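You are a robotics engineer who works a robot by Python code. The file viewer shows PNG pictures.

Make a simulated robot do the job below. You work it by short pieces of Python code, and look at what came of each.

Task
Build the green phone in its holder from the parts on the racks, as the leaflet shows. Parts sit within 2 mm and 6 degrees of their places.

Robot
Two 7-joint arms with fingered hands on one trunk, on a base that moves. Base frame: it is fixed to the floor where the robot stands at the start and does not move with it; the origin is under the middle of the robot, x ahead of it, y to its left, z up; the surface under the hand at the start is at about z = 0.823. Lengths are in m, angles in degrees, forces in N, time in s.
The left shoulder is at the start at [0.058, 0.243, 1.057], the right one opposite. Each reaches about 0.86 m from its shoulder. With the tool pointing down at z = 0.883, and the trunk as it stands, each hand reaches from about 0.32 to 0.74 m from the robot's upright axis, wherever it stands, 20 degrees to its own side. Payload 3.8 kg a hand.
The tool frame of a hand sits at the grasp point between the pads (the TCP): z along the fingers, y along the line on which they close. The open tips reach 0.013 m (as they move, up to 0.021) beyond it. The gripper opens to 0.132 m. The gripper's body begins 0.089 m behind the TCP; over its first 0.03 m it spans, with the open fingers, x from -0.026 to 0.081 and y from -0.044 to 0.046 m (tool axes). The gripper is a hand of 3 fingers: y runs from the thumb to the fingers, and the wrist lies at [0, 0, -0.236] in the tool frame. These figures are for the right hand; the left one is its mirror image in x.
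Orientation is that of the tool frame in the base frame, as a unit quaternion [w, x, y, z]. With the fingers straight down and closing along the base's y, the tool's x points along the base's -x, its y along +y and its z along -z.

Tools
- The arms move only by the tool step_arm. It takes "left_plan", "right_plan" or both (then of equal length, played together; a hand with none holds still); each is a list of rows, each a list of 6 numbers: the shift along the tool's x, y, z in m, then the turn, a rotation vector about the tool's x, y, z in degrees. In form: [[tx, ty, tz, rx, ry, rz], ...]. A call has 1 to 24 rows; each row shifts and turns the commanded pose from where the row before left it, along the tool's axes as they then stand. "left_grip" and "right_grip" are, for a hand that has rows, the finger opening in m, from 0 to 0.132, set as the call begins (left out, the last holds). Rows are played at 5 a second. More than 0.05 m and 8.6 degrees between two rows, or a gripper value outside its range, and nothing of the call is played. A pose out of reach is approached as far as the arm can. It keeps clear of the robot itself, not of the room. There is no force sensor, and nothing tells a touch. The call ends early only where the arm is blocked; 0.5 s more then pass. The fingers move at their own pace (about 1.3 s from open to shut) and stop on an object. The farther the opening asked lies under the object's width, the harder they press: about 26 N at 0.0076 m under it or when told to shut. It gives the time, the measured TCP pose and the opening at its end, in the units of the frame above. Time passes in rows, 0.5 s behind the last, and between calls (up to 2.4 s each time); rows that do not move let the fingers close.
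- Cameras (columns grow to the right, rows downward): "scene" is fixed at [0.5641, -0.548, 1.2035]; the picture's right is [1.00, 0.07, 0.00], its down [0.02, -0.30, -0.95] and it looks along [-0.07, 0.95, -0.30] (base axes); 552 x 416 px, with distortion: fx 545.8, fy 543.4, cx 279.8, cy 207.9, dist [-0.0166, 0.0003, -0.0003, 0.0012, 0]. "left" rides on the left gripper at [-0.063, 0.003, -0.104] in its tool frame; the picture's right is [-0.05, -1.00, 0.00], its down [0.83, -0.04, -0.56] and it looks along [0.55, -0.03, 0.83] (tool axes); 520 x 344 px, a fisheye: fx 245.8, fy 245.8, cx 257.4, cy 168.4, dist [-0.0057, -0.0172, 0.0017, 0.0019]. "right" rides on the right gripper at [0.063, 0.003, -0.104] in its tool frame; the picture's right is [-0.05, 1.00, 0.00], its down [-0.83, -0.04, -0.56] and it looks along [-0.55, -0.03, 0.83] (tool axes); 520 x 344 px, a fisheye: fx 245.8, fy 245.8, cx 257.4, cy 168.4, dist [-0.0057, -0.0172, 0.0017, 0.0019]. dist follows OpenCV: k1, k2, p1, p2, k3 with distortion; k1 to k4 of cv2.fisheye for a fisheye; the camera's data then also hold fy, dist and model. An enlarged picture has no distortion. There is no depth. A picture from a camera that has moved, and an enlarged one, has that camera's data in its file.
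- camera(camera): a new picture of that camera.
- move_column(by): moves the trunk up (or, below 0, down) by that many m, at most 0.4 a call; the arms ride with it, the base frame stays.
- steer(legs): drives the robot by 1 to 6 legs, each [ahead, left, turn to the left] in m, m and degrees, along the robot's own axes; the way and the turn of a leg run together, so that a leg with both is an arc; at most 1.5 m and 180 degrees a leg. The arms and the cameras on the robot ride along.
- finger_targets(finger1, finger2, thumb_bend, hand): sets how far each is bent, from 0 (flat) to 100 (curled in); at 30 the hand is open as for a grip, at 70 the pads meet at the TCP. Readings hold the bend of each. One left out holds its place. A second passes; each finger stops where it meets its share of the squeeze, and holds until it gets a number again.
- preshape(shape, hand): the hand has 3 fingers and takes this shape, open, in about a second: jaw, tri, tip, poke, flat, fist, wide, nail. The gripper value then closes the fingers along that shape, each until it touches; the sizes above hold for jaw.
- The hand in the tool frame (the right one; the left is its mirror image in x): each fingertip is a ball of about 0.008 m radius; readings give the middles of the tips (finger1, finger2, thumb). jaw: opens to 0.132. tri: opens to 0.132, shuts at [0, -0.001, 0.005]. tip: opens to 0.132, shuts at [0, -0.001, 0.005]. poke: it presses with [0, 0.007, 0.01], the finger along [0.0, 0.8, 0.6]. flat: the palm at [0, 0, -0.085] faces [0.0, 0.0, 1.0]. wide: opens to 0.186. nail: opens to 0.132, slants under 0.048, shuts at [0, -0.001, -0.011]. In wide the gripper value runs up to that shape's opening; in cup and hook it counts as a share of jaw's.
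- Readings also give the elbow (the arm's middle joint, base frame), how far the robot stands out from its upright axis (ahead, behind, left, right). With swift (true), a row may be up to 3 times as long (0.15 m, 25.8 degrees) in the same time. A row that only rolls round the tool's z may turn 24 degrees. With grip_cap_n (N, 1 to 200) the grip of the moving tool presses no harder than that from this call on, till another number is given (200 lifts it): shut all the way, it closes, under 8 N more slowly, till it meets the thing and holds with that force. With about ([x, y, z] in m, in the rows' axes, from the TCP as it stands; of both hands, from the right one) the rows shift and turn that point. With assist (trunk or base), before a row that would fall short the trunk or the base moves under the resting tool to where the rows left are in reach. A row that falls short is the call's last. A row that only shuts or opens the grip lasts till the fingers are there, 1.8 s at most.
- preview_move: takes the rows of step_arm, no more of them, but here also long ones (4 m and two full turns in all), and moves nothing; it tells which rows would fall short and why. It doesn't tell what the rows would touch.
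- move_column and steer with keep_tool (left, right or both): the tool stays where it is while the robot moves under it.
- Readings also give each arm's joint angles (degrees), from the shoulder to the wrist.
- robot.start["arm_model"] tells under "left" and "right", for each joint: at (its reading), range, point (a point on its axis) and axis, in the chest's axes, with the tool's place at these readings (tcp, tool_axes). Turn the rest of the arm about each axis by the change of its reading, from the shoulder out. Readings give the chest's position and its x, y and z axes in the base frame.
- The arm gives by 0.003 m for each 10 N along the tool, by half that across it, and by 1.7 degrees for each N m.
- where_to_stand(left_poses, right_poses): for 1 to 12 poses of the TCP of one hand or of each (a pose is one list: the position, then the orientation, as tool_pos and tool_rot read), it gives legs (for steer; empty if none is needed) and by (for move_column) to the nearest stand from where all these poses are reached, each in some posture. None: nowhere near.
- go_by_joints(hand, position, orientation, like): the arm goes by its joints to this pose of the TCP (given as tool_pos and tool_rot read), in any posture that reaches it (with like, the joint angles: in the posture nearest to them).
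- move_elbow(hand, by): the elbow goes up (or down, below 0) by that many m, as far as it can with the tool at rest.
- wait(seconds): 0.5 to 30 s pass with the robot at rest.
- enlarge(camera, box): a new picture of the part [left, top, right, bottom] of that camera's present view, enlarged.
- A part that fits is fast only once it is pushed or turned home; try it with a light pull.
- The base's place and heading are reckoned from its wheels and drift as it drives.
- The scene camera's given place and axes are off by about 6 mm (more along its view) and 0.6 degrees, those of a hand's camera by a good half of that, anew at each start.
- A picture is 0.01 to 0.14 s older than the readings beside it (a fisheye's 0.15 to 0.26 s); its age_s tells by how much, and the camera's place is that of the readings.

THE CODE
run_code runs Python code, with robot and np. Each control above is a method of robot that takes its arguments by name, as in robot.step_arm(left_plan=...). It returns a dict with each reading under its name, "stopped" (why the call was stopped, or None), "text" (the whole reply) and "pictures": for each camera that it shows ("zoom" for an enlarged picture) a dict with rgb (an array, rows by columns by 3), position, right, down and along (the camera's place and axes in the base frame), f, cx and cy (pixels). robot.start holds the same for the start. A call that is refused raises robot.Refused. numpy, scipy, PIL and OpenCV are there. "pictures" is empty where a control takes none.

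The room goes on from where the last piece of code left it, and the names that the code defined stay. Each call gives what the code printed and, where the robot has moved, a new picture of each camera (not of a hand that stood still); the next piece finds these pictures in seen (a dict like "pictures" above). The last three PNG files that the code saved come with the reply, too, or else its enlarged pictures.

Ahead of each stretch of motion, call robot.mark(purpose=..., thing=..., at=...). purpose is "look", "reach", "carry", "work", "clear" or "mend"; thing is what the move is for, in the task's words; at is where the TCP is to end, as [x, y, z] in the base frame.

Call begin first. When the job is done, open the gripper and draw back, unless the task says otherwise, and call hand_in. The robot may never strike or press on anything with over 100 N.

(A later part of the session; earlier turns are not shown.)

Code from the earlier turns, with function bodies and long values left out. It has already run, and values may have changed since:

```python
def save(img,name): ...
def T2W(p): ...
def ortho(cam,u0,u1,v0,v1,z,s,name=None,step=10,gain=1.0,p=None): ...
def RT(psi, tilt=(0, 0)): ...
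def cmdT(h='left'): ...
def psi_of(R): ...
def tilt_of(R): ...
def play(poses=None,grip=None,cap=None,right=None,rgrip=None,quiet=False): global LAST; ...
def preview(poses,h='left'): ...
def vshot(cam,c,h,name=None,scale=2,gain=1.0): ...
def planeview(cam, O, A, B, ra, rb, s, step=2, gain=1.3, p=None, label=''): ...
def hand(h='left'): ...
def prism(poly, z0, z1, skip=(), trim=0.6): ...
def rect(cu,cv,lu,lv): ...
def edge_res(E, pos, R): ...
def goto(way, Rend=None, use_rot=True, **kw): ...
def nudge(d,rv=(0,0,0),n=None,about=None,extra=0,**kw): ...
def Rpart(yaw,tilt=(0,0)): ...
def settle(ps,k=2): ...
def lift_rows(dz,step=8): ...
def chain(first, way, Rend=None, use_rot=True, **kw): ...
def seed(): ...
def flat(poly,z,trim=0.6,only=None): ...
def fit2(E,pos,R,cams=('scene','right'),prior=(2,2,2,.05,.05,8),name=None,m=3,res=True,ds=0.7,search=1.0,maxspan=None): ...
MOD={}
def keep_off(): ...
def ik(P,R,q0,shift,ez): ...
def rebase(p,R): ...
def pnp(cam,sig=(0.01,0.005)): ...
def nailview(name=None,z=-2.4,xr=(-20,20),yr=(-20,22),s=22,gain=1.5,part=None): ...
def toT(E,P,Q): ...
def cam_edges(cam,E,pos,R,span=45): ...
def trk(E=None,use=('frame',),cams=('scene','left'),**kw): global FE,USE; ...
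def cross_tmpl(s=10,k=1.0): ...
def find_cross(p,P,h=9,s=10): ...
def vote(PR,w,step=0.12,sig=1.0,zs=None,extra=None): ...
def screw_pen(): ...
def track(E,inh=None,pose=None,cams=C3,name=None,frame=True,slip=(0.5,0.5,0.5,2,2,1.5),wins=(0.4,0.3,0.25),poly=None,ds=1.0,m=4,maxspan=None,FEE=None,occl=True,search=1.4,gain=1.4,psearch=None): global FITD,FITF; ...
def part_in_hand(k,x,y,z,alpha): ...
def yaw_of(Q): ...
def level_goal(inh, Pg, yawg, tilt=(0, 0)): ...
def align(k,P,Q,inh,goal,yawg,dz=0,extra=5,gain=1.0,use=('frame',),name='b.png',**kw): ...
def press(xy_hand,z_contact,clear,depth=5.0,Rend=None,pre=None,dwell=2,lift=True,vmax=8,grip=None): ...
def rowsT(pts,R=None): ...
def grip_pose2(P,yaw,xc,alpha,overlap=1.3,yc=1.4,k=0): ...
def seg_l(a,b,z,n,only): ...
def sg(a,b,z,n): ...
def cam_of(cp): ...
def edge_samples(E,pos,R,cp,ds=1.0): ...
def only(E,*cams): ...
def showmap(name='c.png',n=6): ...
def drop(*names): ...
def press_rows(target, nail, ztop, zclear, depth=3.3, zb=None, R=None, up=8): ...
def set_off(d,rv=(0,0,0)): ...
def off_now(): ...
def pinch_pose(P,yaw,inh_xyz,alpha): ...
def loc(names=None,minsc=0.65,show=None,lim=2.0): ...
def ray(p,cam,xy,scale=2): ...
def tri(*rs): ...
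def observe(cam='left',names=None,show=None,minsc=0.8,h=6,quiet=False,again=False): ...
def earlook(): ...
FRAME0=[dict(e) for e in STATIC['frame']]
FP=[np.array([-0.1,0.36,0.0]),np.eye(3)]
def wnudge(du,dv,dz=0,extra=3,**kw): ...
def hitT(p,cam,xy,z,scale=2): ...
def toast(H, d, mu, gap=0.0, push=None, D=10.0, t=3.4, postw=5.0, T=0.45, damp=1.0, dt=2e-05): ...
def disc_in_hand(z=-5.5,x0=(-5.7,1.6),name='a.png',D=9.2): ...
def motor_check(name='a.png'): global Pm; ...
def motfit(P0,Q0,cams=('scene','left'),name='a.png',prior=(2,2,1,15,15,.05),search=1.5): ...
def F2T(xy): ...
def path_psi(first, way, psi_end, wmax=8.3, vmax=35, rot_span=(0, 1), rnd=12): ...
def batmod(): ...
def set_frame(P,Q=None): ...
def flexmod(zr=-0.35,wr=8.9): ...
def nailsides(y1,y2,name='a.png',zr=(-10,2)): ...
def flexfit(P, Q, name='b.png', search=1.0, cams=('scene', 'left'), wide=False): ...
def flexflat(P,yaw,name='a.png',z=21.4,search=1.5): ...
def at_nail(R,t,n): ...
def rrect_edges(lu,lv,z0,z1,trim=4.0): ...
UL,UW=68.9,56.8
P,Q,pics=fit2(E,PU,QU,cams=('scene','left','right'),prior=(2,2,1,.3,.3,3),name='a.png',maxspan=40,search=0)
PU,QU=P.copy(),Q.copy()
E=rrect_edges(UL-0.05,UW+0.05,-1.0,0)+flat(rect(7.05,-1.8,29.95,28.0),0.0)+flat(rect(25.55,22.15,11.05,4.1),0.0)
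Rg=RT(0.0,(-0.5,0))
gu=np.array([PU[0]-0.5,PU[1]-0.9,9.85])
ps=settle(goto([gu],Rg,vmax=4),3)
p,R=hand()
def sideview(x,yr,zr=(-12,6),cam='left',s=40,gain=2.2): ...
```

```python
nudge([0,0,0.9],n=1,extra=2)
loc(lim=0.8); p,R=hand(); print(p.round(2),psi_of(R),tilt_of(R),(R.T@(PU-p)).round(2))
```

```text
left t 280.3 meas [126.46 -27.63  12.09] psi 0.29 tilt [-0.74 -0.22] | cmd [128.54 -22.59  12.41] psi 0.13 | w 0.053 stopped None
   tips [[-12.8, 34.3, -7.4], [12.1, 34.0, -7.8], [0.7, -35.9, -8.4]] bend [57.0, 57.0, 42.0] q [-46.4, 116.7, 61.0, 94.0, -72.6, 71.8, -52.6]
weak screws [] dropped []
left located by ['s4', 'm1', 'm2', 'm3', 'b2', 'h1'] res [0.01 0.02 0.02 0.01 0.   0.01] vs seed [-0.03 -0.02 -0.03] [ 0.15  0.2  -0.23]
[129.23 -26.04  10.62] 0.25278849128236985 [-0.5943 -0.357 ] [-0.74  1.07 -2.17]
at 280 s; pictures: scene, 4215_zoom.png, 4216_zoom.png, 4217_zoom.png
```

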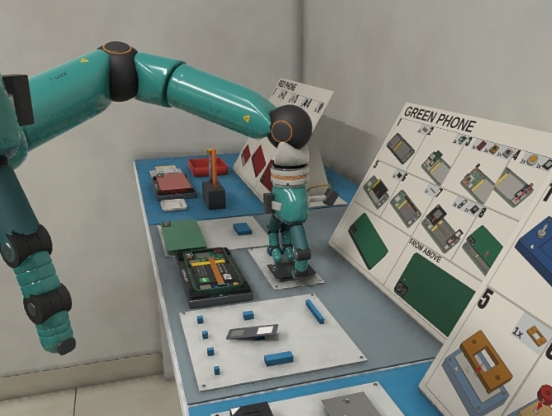

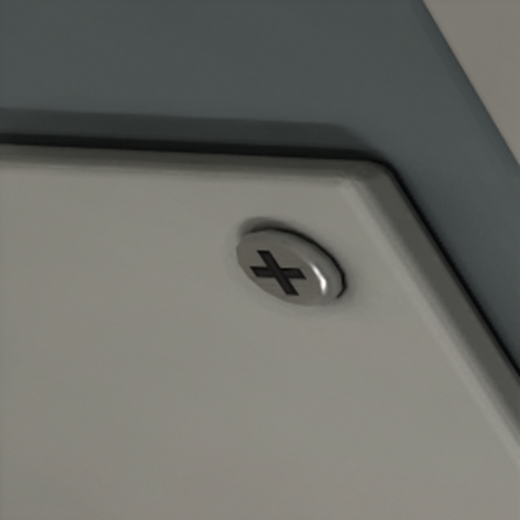

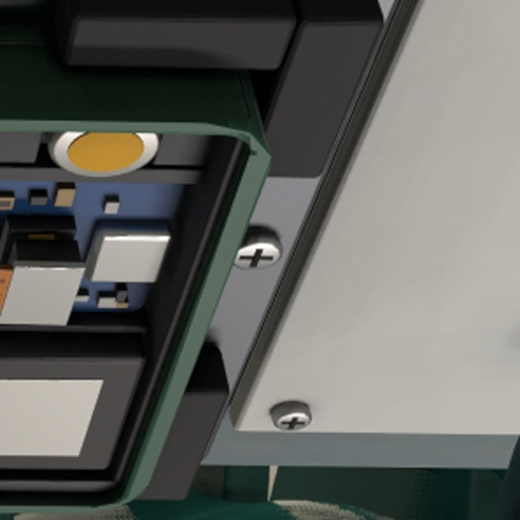

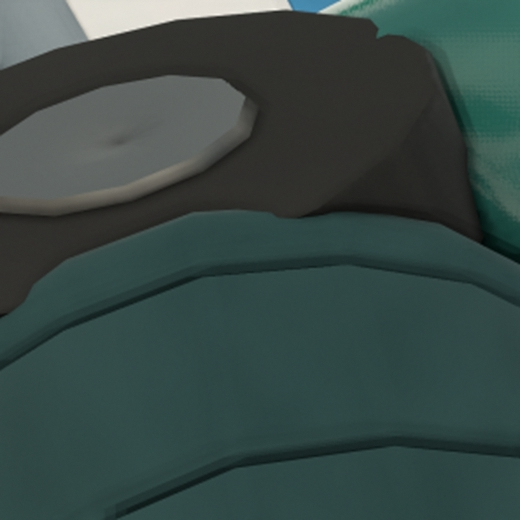

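```python
play([cmdT()]*3,grip=40,cap=4)
loc(lim=0.8)
P,Q,pics=fit2(E,PU,QU,cams=('scene','left'),prior=(2,2,1,1,1,3),name='a.png',maxspan=40,search=0.8)
p,R=hand(); print((R.T@(P-p)).round(2))
vshot('scene',p+R@[12,29,0],7,'c.png',gain=2.0)
save(np.hstack([sideview(-4.0,(-40,-22)),sideview(-16.3,(22,40))]),'b.png')
```

```text
left t 281.5 meas [126.4  -27.5   11.99] psi 0.29 tilt [-0.74 -0.22] | cmd [128.54 -22.59  12.41] psi 0.13 | w 0.0495 stopped None
   tips [[-11.4, 31.3, -9.7], [11.9, 30.8, -9.9], [0.2, -33.5, -10.2]] bend [59.0, 59.0, 42.0] q [-46.4, 116.7, 61.0, 94.0, -72.6, 71.8, -52.6]
weak screws [] dropped []
left located by ['s4', 'm1', 'm2', 'm3', 'b2', 'h1'] res [0.   0.02 0.02 0.01 0.   0.01] vs seed [ 0.01 -0.01  0.01] [-0.14 -0.01  0.05]
fit [129.87 -25.19  13.27] yaw 0.06 tilt [ 0.75 -0.03] [('scene', 97, 95), ('scene', 99, 98), ('scene', 67, 62), ('scene', 89, 69), ('left', 97, 94), ('left', 84, 69), ('left', 126, 72), ('left', 145, 104)]
[-0.69  0.69 -2.7 ]
at 282 s; pictures: scene, left, a.png, c.png, b.png
```

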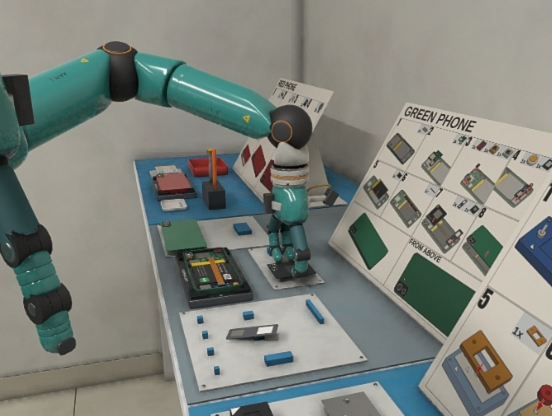

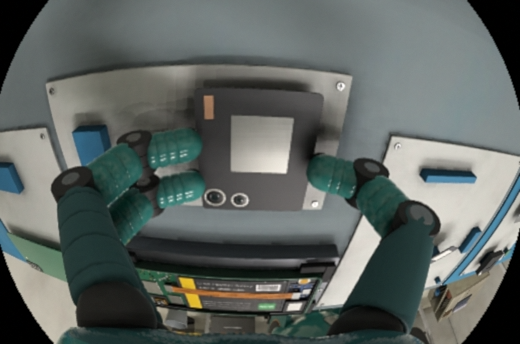

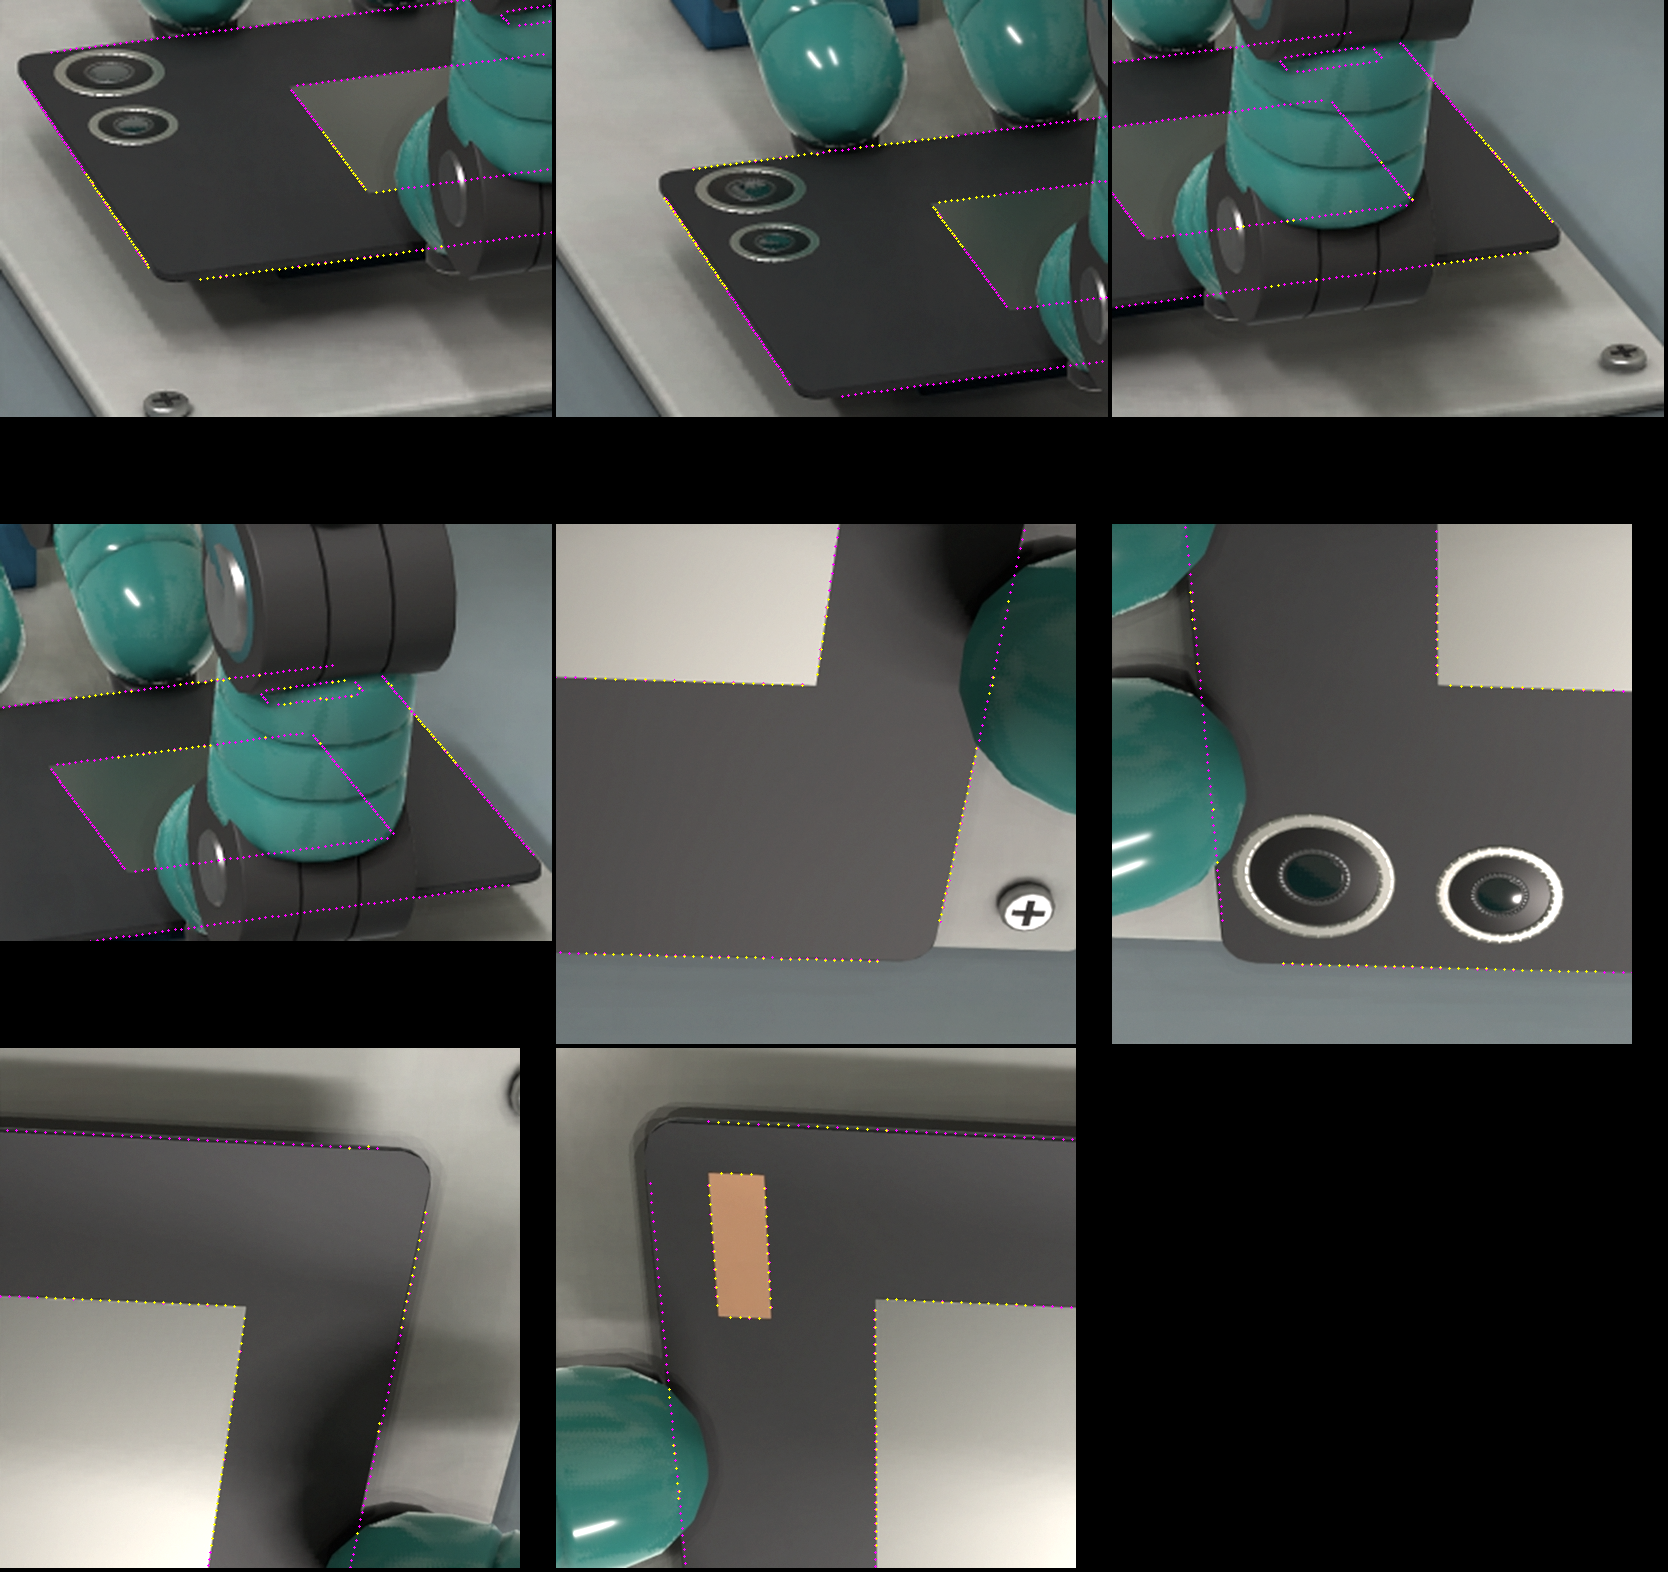

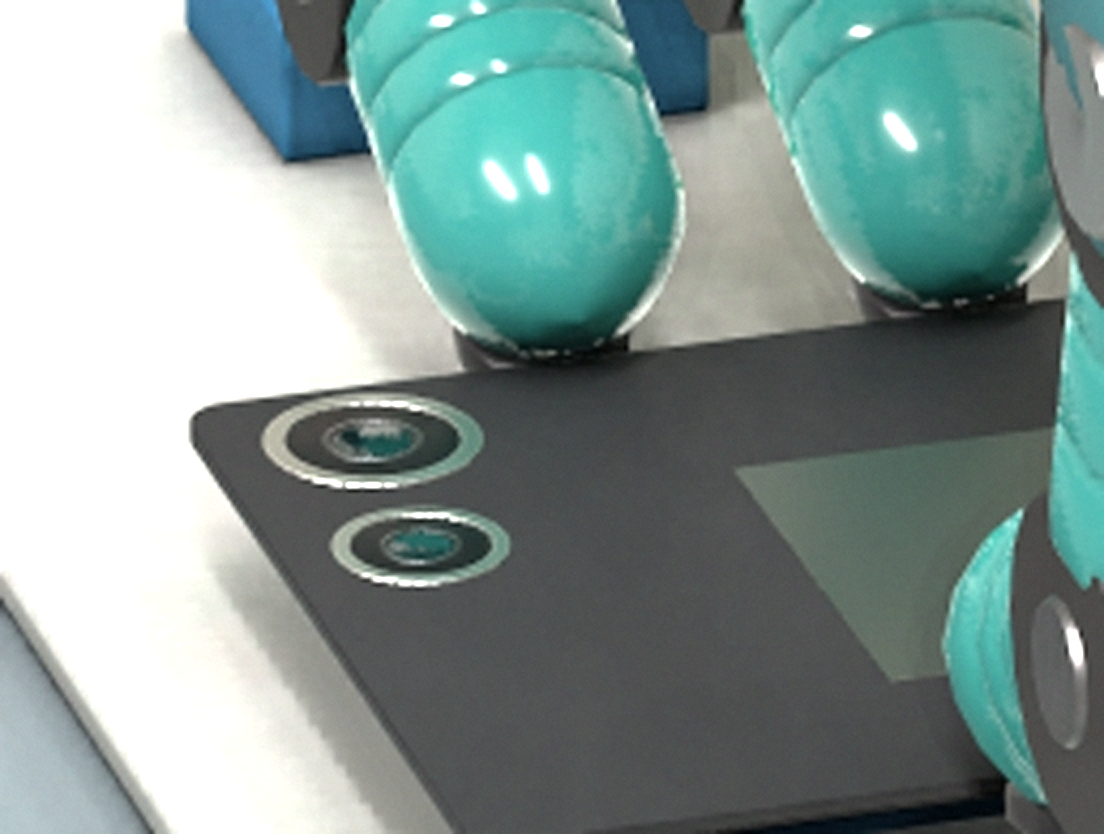

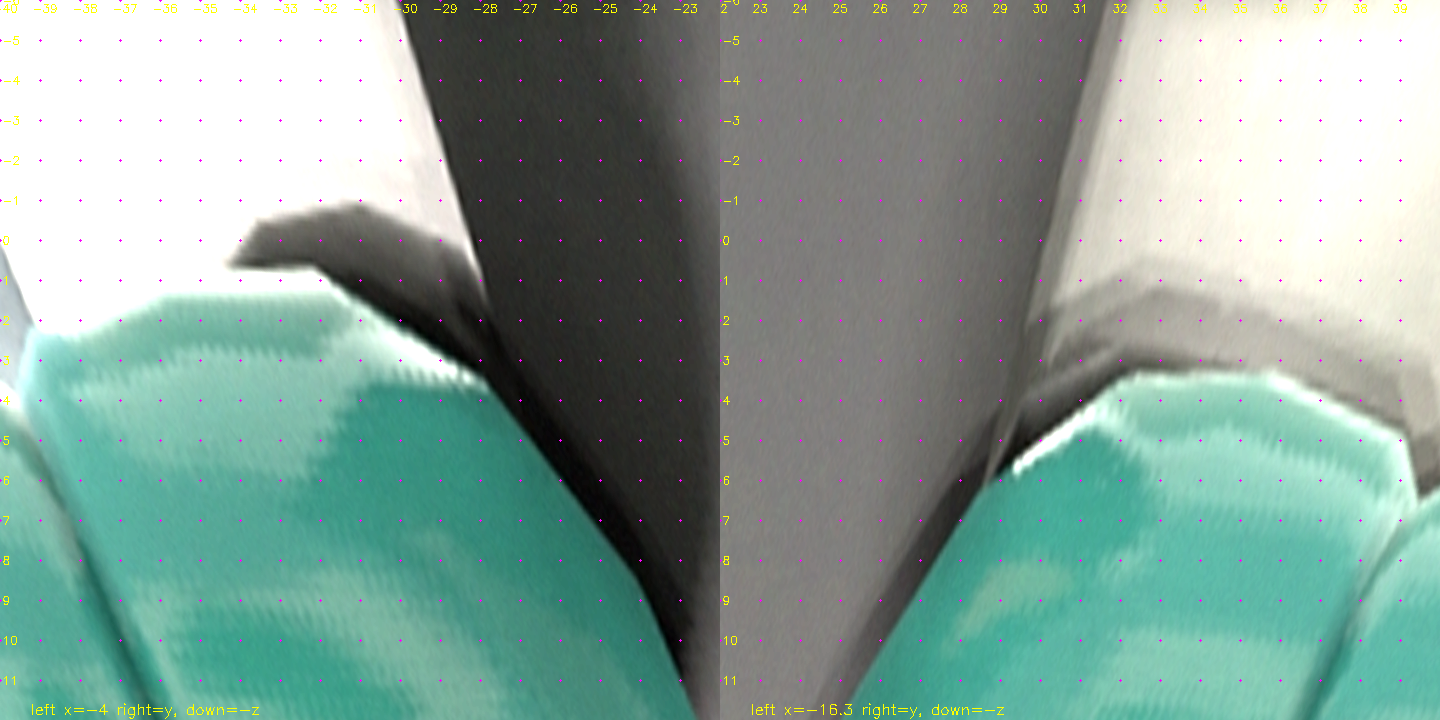

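```python
inh=(R.T@(P-p),R.T@Q)
Pf,Qf,_,_=track([e for e in FRAME0 if e['z1']>19.6],pose=(FP[0].copy(),FP[1].copy()),cams=['scene'],frame=False,maxspan=45,slip=(1,1,.01,.01,.01,.5),search=0)
set_frame(Pf,Qf); print(FP[0],yaw_of(FP[1]))
def pose_goal(inh,Pg,Qg):
    Rg=Qg@inh[1].T; return np.array(Pg,float)-Rg@inh[0],Rg
def corners(P,Q,lu,lv,z=-1.0):
    return {k:(FP[1].T@(P+Q@[a*lu/2,b*lv/2,z]-FP[0])).round(2) for k,(a,b) in {'-u-v':(-1,-1),'-u+v':(-1,1),'+u-v':(1,-1),'+u+v':(1,1)}.items()}
Qg=Rpart(yaw_of(FP[1]),(1.9,-2.5)); Pg=FP[0]+FP[1]@[0.6,49.8,25.5]
print(corners(Pg,Qg,68.85,56.85))
g,Rg=pose_goal(inh,Pg,Qg); print(g,psi_of(Rg),tilt_of(Rg))
robot.mark(purpose='carry',thing='upper inner cover',at=T2W(g).tolist())
ps=lift_rows(12,8)
set_off((1.0,-2.6,-1.7),(0,0.1,-0.15))
ps=chain(ps,[[125,-22,38],[g[0]+8,g[1]-4,40],[g[0],g[1],38],[g[0],g[1],g[2]+6]],Rg,vmax=20)
ps=settle(ps,3); print(len(ps)); preview(ps); play(ps)
seed()
P,Q,inh,_=trk(MOD['up'],inh=inh,use=['frame'],slip=(.5,.5,1,1.5,1.5,1),search=1.5,psearch=0.8,maxspan=40,name='a.png',poly=rect(0,0,UL+1,UW+1))
print(corners(P,Q,68.85,56.85))
```

```text
PART [-0.17  0.19  0.  ] yaw 0.18 tilt [-0.03 -0.01] [('scene', 87, 85), ('scene', 42, 42), ('scene', 60, 60), ('scene', 115, 115), ('scene', 87, 85), ('scene', 42, 42), ('scene', 60, 60), ('scene', 120, 104)] slip [ 0.    0.19  0.   -0.03 -0.01  0.26] in hand [129.3   26.81   9.51]
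HAND [129.19 -25.91  10.58] psi 0.26 [-0.59 -0.35] -cmd [ 0.65 -3.32 -1.83] vs seed [0. 0. 0.] map 0 0 ['s4', 'm1', 'm2', 'm3', 'b2', 'h1']
[-0.1696  0.1943  0.    ] 0.17899727160328932
{'-u-v': array([-33.73,  21.45,  22.06]), '-u+v': array([-33.77,  78.27,  23.93]), '+u-v': array([35.06, 21.4 , 25.07]), '+u+v': array([35.02, 78.22, 26.94])}
[-0.2802 49.3241 22.7659] 0.36350606551541453 [ 0.5517 -2.8204]
16
left t 285.0 meas [-3.97 48.46 29.19] psi 0.29 tilt [ 0.19 -2.83] | cmd [-1.28 51.92 30.47] psi 0.51 | w 0.0495 stopped None
   tips [[-11.4, 31.3, -9.7], [11.9, 30.8, -9.9], [0.2, -33.5, -10.2]] bend [59.0, 59.0, 42.0] q [-43.1, 85.1, 68.4, 122.4, -85.5, 84.2, -49.6]
  vote hand [ 0.3  -0.42 -0.3 ] 0.39  vote part [0.04 0.04 0.04] 0.48
PART [-0.06 50.16 30.53] yaw 0.04 tilt [ 1.88 -2.43] [('scene', 51, 49), ('scene', 50, 37), ('scene', 61, 33), ('scene', 51, 47), ('left', 59, 51), ('left', 53, 46), ('left', 81, 58), ('left', 93, 49)] slip [ 0.23  0.14  0.36  0.08 -0.08 -0.06] in hand [-0.94  0.83 -3.04]
HAND [-0.86 49.35 27.44] psi 0.33 [ 0.46 -2.66] -cmd [ 0.42 -2.57 -3.02] vs seed [-0.58  0.03 -1.32] map 375 270 ['m1']
{'-u-v': array([-34.12,  21.67,  27.14]), '-u+v': array([-34.06,  78.49,  29.01]), '+u-v': array([34.67, 21.51, 30.06]), '+u+v': array([34.73, 78.33, 31.92])}
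at 285 s; pictures: scene, left, a.png
```

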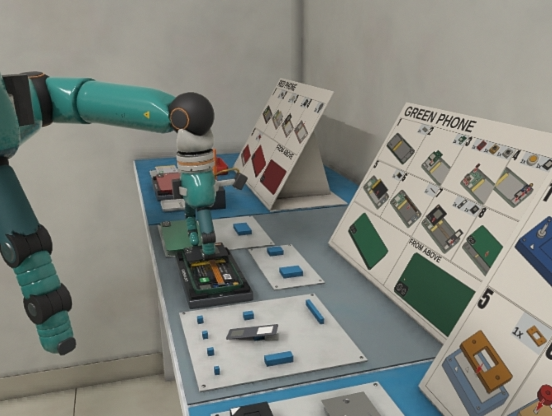

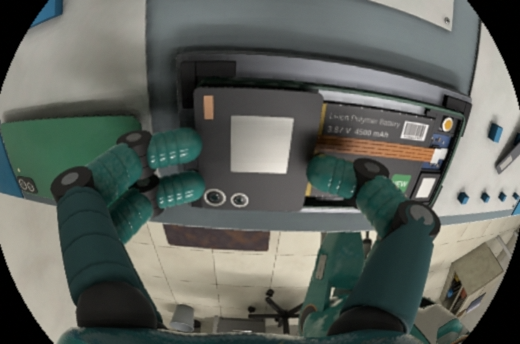

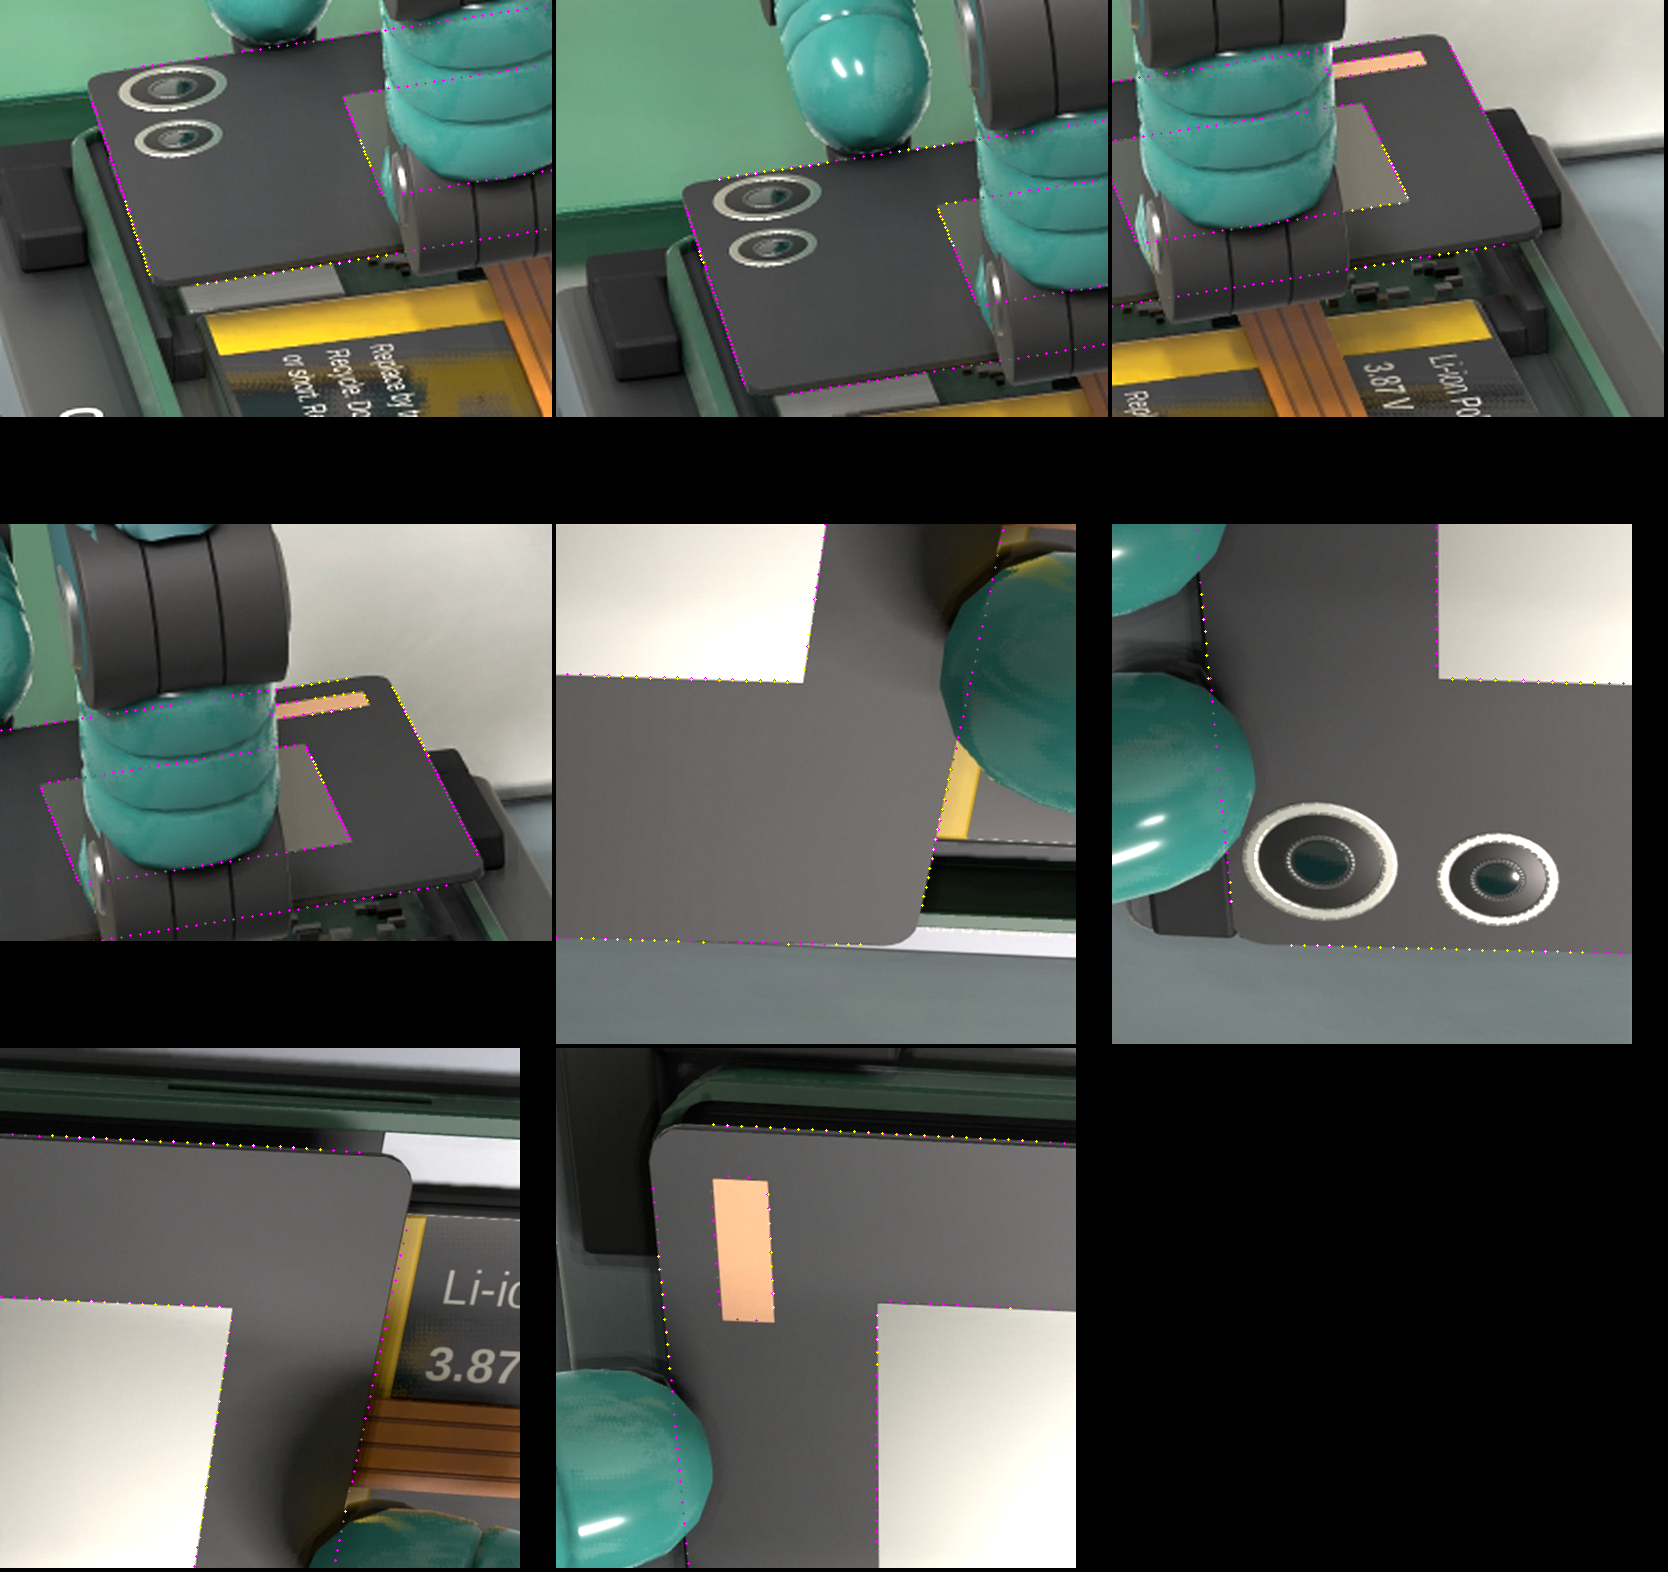

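```python
inh0=(np.array([-0.69,0.69,-2.7]),inh[1])
for k in range(2):
    P,Q,inh,_=trk(MOD['up'],inh=inh0,use=['frame'],slip=(.15,.15,.2,.5,.5,.3),search=0.6 if k==0 else 0,psearch=0,maxspan=40,name='a.png',poly=rect(0,0,UL+1,UW+1),wins=(0.6,0.4,0.3,0.25))
    print(corners(P,Q,68.85,56.85))
showmap('c.png')
edge_res(MOD['up'],P,Q)
```

```text
vote hand [ 0.24 -0.36 -0.24] 0.44
PART [-0.07 50.16 30.54] yaw 0.05 tilt [ 1.88 -2.42] [('scene', 52, 49), ('scene', 50, 37), ('scene', 61, 33), ('scene', 51, 48), ('left', 59, 51), ('left', 53, 46), ('left', 81, 58), ('left', 93, 49)] slip [ 0.23  0.14  0.34 -0.01  0.    0.  ] in hand [-0.94  0.83 -3.03]
HAND [-0.86 49.35 27.46] psi 0.32 [ 0.47 -2.66] -cmd [ 0.42 -2.57 -3.01] vs seed [-0.58  0.03 -1.31] map 377 271 ['m1']
{'-u-v': array([-34.12,  21.67,  27.15]), '-u+v': array([-34.07,  78.49,  29.01]), '+u-v': array([34.67, 21.51, 30.06]), '+u+v': array([34.72, 78.33, 31.92])}
PART [-0.07 50.16 30.54] yaw 0.05 tilt [ 1.87 -2.43] [('scene', 52, 48), ('scene', 50, 40), ('scene', 61, 32), ('scene', 51, 48), ('left', 59, 51), ('left', 53, 46), ('left', 82, 58), ('left', 93, 49)] slip [ 0.23  0.14  0.34 -0.02  0.    0.01] in hand [-0.93  0.83 -3.03]
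HAND [-0.85 49.35 27.46] psi 0.32 [ 0.47 -2.67] -cmd [ 0.43 -2.58 -3.  ] vs seed [-0.57  0.02 -1.3 ] map 375 269 ['m1']
{'-u-v': array([-34.12,  21.67,  27.15]), '-u+v': array([-34.07,  78.49,  29.01]), '+u-v': array([34.67, 21.51, 30.07]), '+u+v': array([34.72, 78.33, 31.92])}
[-12. -71.  21.] 93 med 0.11 mad 0.11
[-37.  -8.  23.] 16 med 0.16 mad 0.16
[-37.  10.  23.] 19 med 0.15 mad 0.15
[ 20. -68.  22.] 132 med 0.02 mad 0.05
[ 35. -21.  23.] 42 med 0.04 mad 0.04
[35. 21. 23.] 41 med 0.01 mad 0.02
[34. 57. 23.] 32 med -0.01 mad 0.01
0 [ 34.4 -24.4] [34.4 24.4] {'scene': (0.14, 48), 'left': (0.07, 45)}
1 [30.4 28.4] [-30.4  28.4] {'scene': (-0.06, 26), 'left': (0.08, 26)}
2 [-34.4  24.4] [-34.4 -24.4] {'scene': (0.08, 40), 'left': (0.03, 46)}
3 [-30.4 -28.4] [ 30.4 -28.4] {'scene': (0.04, 37), 'left': (-0.15, 40)}
4 [ 22.  -15.2] [22.  11.6] {'scene': (0.06, 23), 'left': (-0.12, 26)}
5 [21.4 12.2] [-7.3 12.2] {'scene': (-0.03, 2), 'left': (-0.14, 28)}
6 [-7.9 11.6] [ -7.9 -15.2] {'scene': (0.0, 19), 'left': (0.08, 26)}
7 [ -7.3 -15.8] [ 21.4 -15.8] {'scene': (0.04, 6), 'left': (-0.01, 28)}
8 [31.1 20.7] [31.1 23.6] {'scene': (-0.06, 2), 'left': (-0.2, 2)}
9 [30.5 24.2] [20.6 24.2] {'scene': (-0.11, 5), 'left': (-0.13, 9)}
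10 [20.  23.6] [20.  20.7] {'left': (0.14, 2)}
11 [20.6 20.1] [30.5 20.1] {'scene': (0.17, 6), 'left': (0.03, 9)}
at 285 s; pictures: a.png, c.png
```

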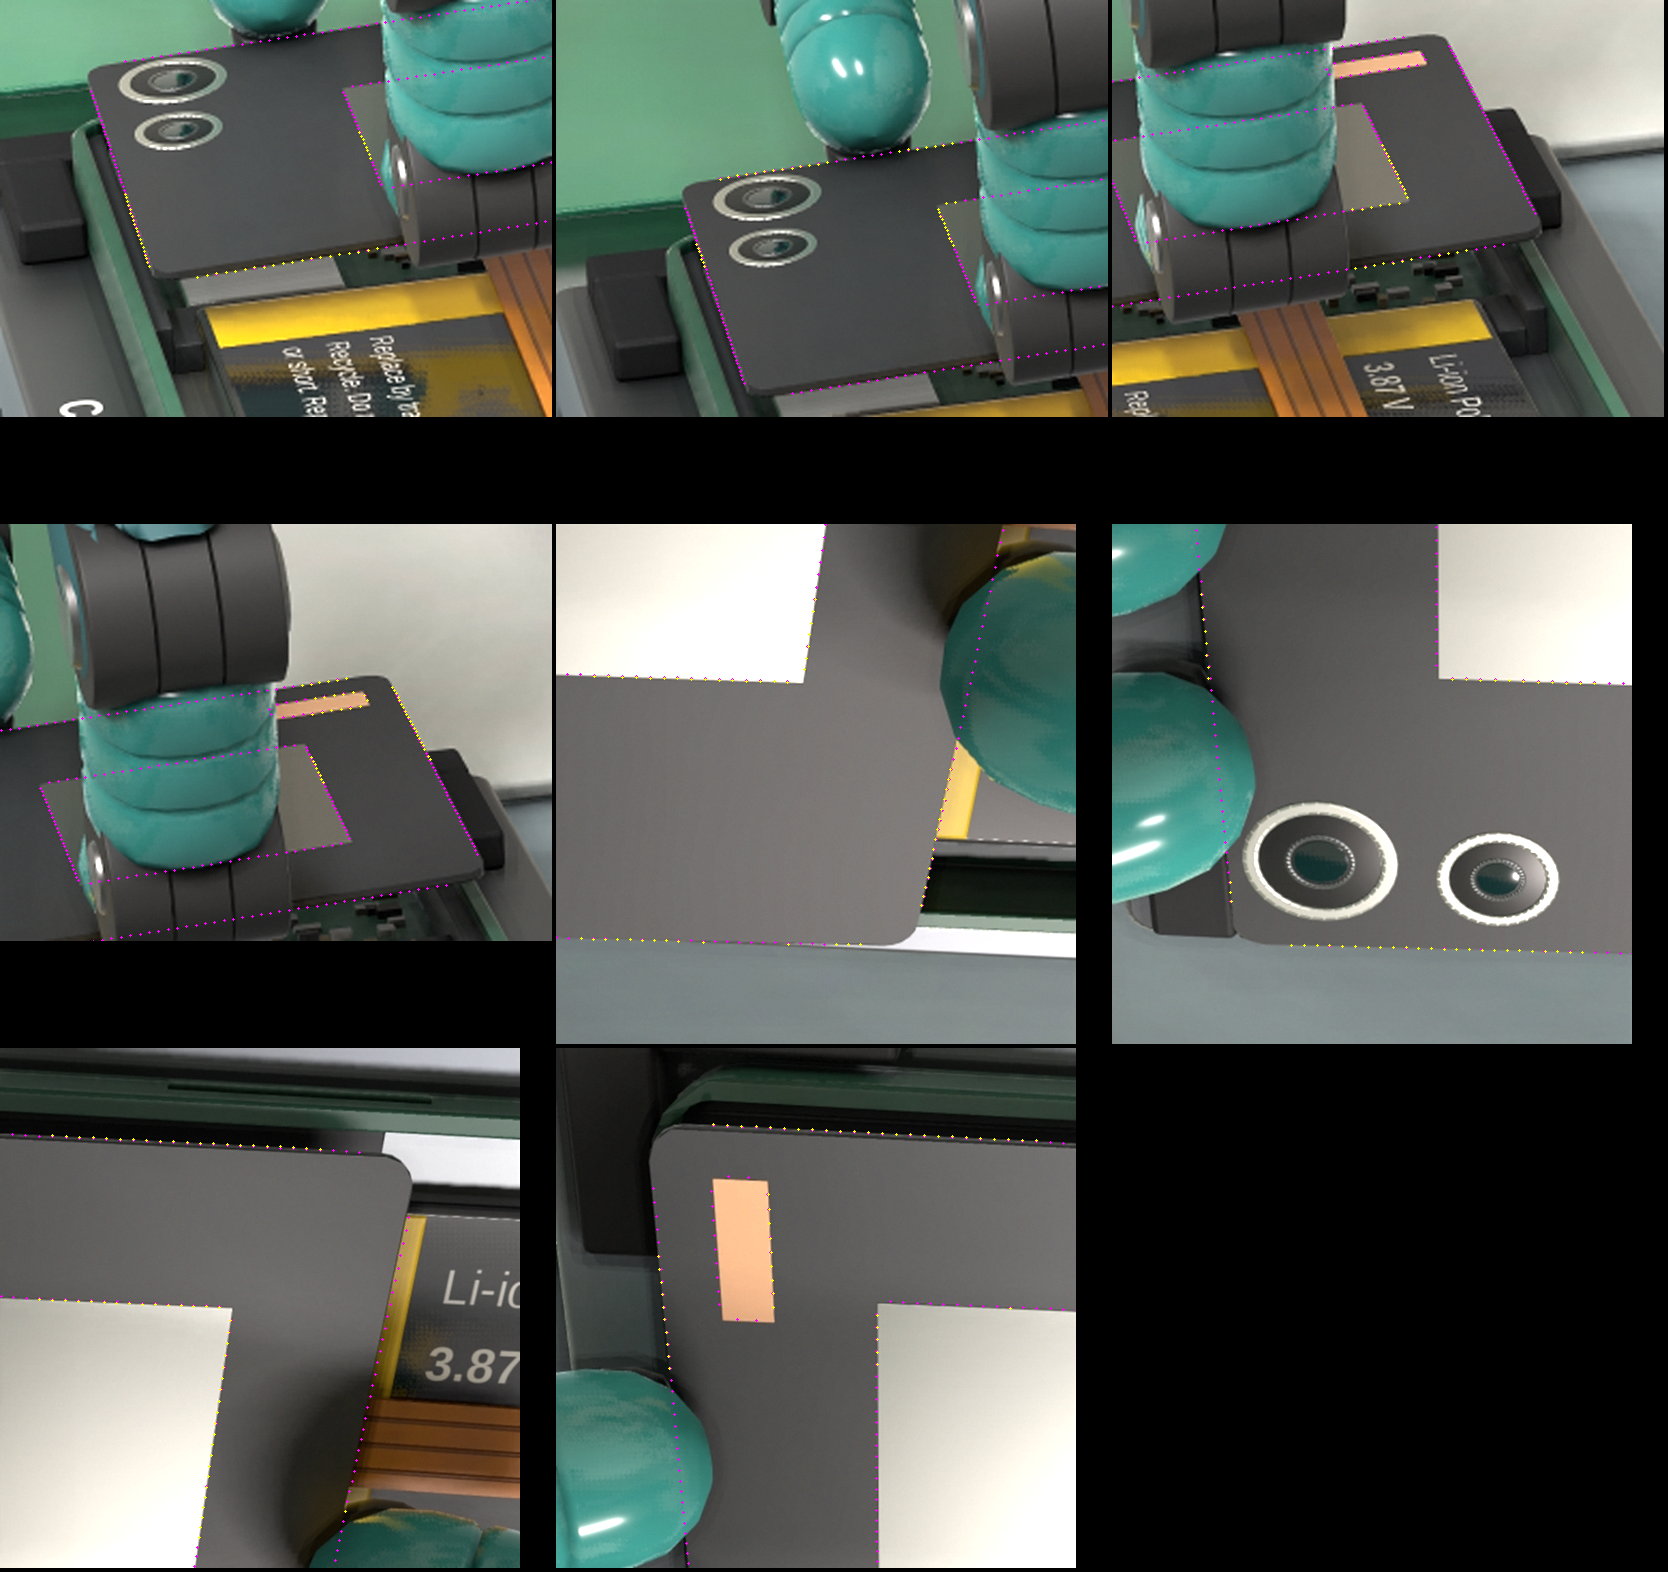

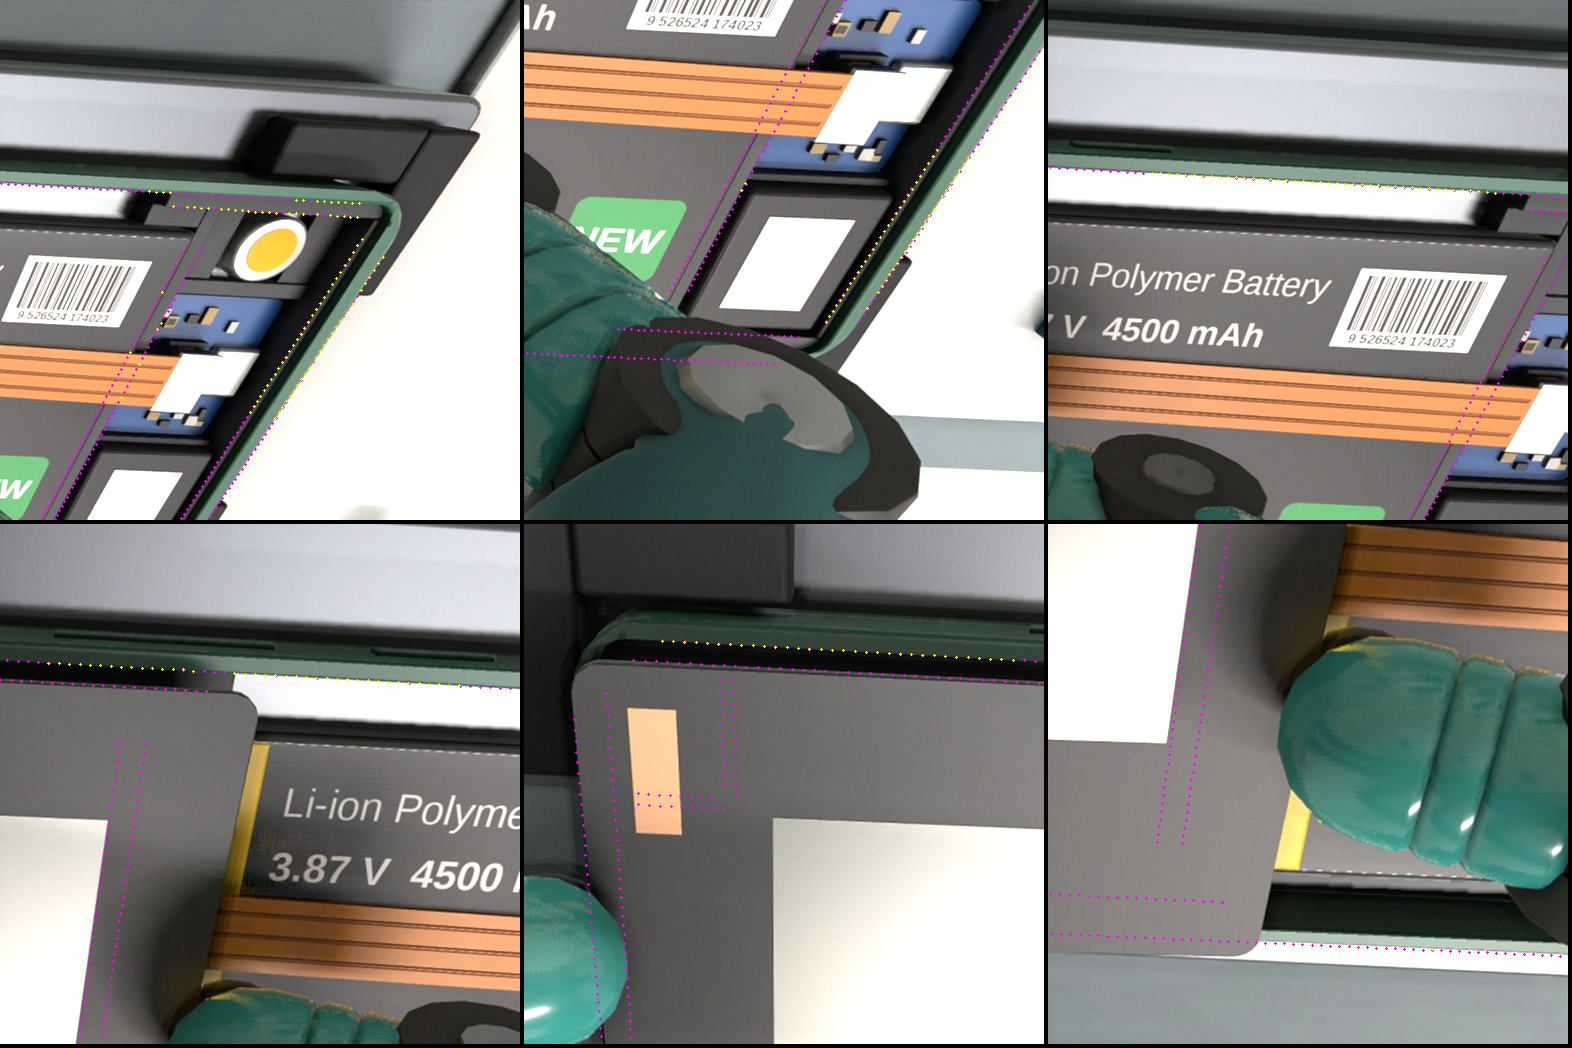

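```python
keep_off()
nudge([-0.05,-0.4,-5.0],rv=(0,0,0.12),n=4,extra=4)
seed()
P,Q,inh,_=trk(MOD['up'],inh=inh0,use=['frame'],slip=(.15,.15,.2,1,1,.5),search=1.2,psearch=0,maxspan=40,name='a.png',poly=rect(0,0,UL+1,UW+1),wins=(0.5,0.4,0.3,0.25))
print(corners(P,Q,68.85,56.85))
vshot('scene',[-33,40,23],[6,22,2],'b.png',gain=2.2)
vshot('left',[33,50,23],[6,32,2],'c.png',gain=2.2)
```

```text
left t 286.7 meas [-4.17 47.36 23.99] psi 0.30 tilt [ 0.26 -3.07] | cmd [-1.33 51.52 25.47] psi 0.63 | w 0.0495 stopped None
   tips [[-11.4, 31.3, -9.7], [11.9, 30.8, -9.9], [0.2, -33.5, -10.2]] bend [59.0, 59.0, 42.0] q [-43.2, 85.0, 67.6, 122.6, -86.0, 83.3, -49.4]
  vote hand [-0.24  0.6   0.72] 0.28
PART [-0.18 49.68 26.09] yaw 0.13 tilt [ 1.84 -2.66] [('scene', 57, 57), ('scene', 55, 47), ('scene', 58, 41), ('scene', 44, 38), ('left', 60, 51), ('left', 49, 44), ('left', 88, 74), ('left', 92, 47)] slip [0.14 0.14 0.2  0.04 0.13 0.02] in hand [-0.84  0.83 -2.89]
HAND [-0.87 48.86 23.15] psi 0.39 [ 0.37 -3.02] -cmd [ 0.46 -2.66 -2.31] vs seed [ 0.04 -0.09  0.69] map 240 224 ['m1']
{'-u-v': array([-34.18,  21.14,  22.59]), '-u+v': array([-34.22,  77.96,  24.4 ]), '+u-v': array([34.59, 21.08, 25.78]), '+u+v': array([34.56, 77.9 , 27.6 ])}
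at 287 s; pictures: scene, left, a.png, b.png, c.png
```

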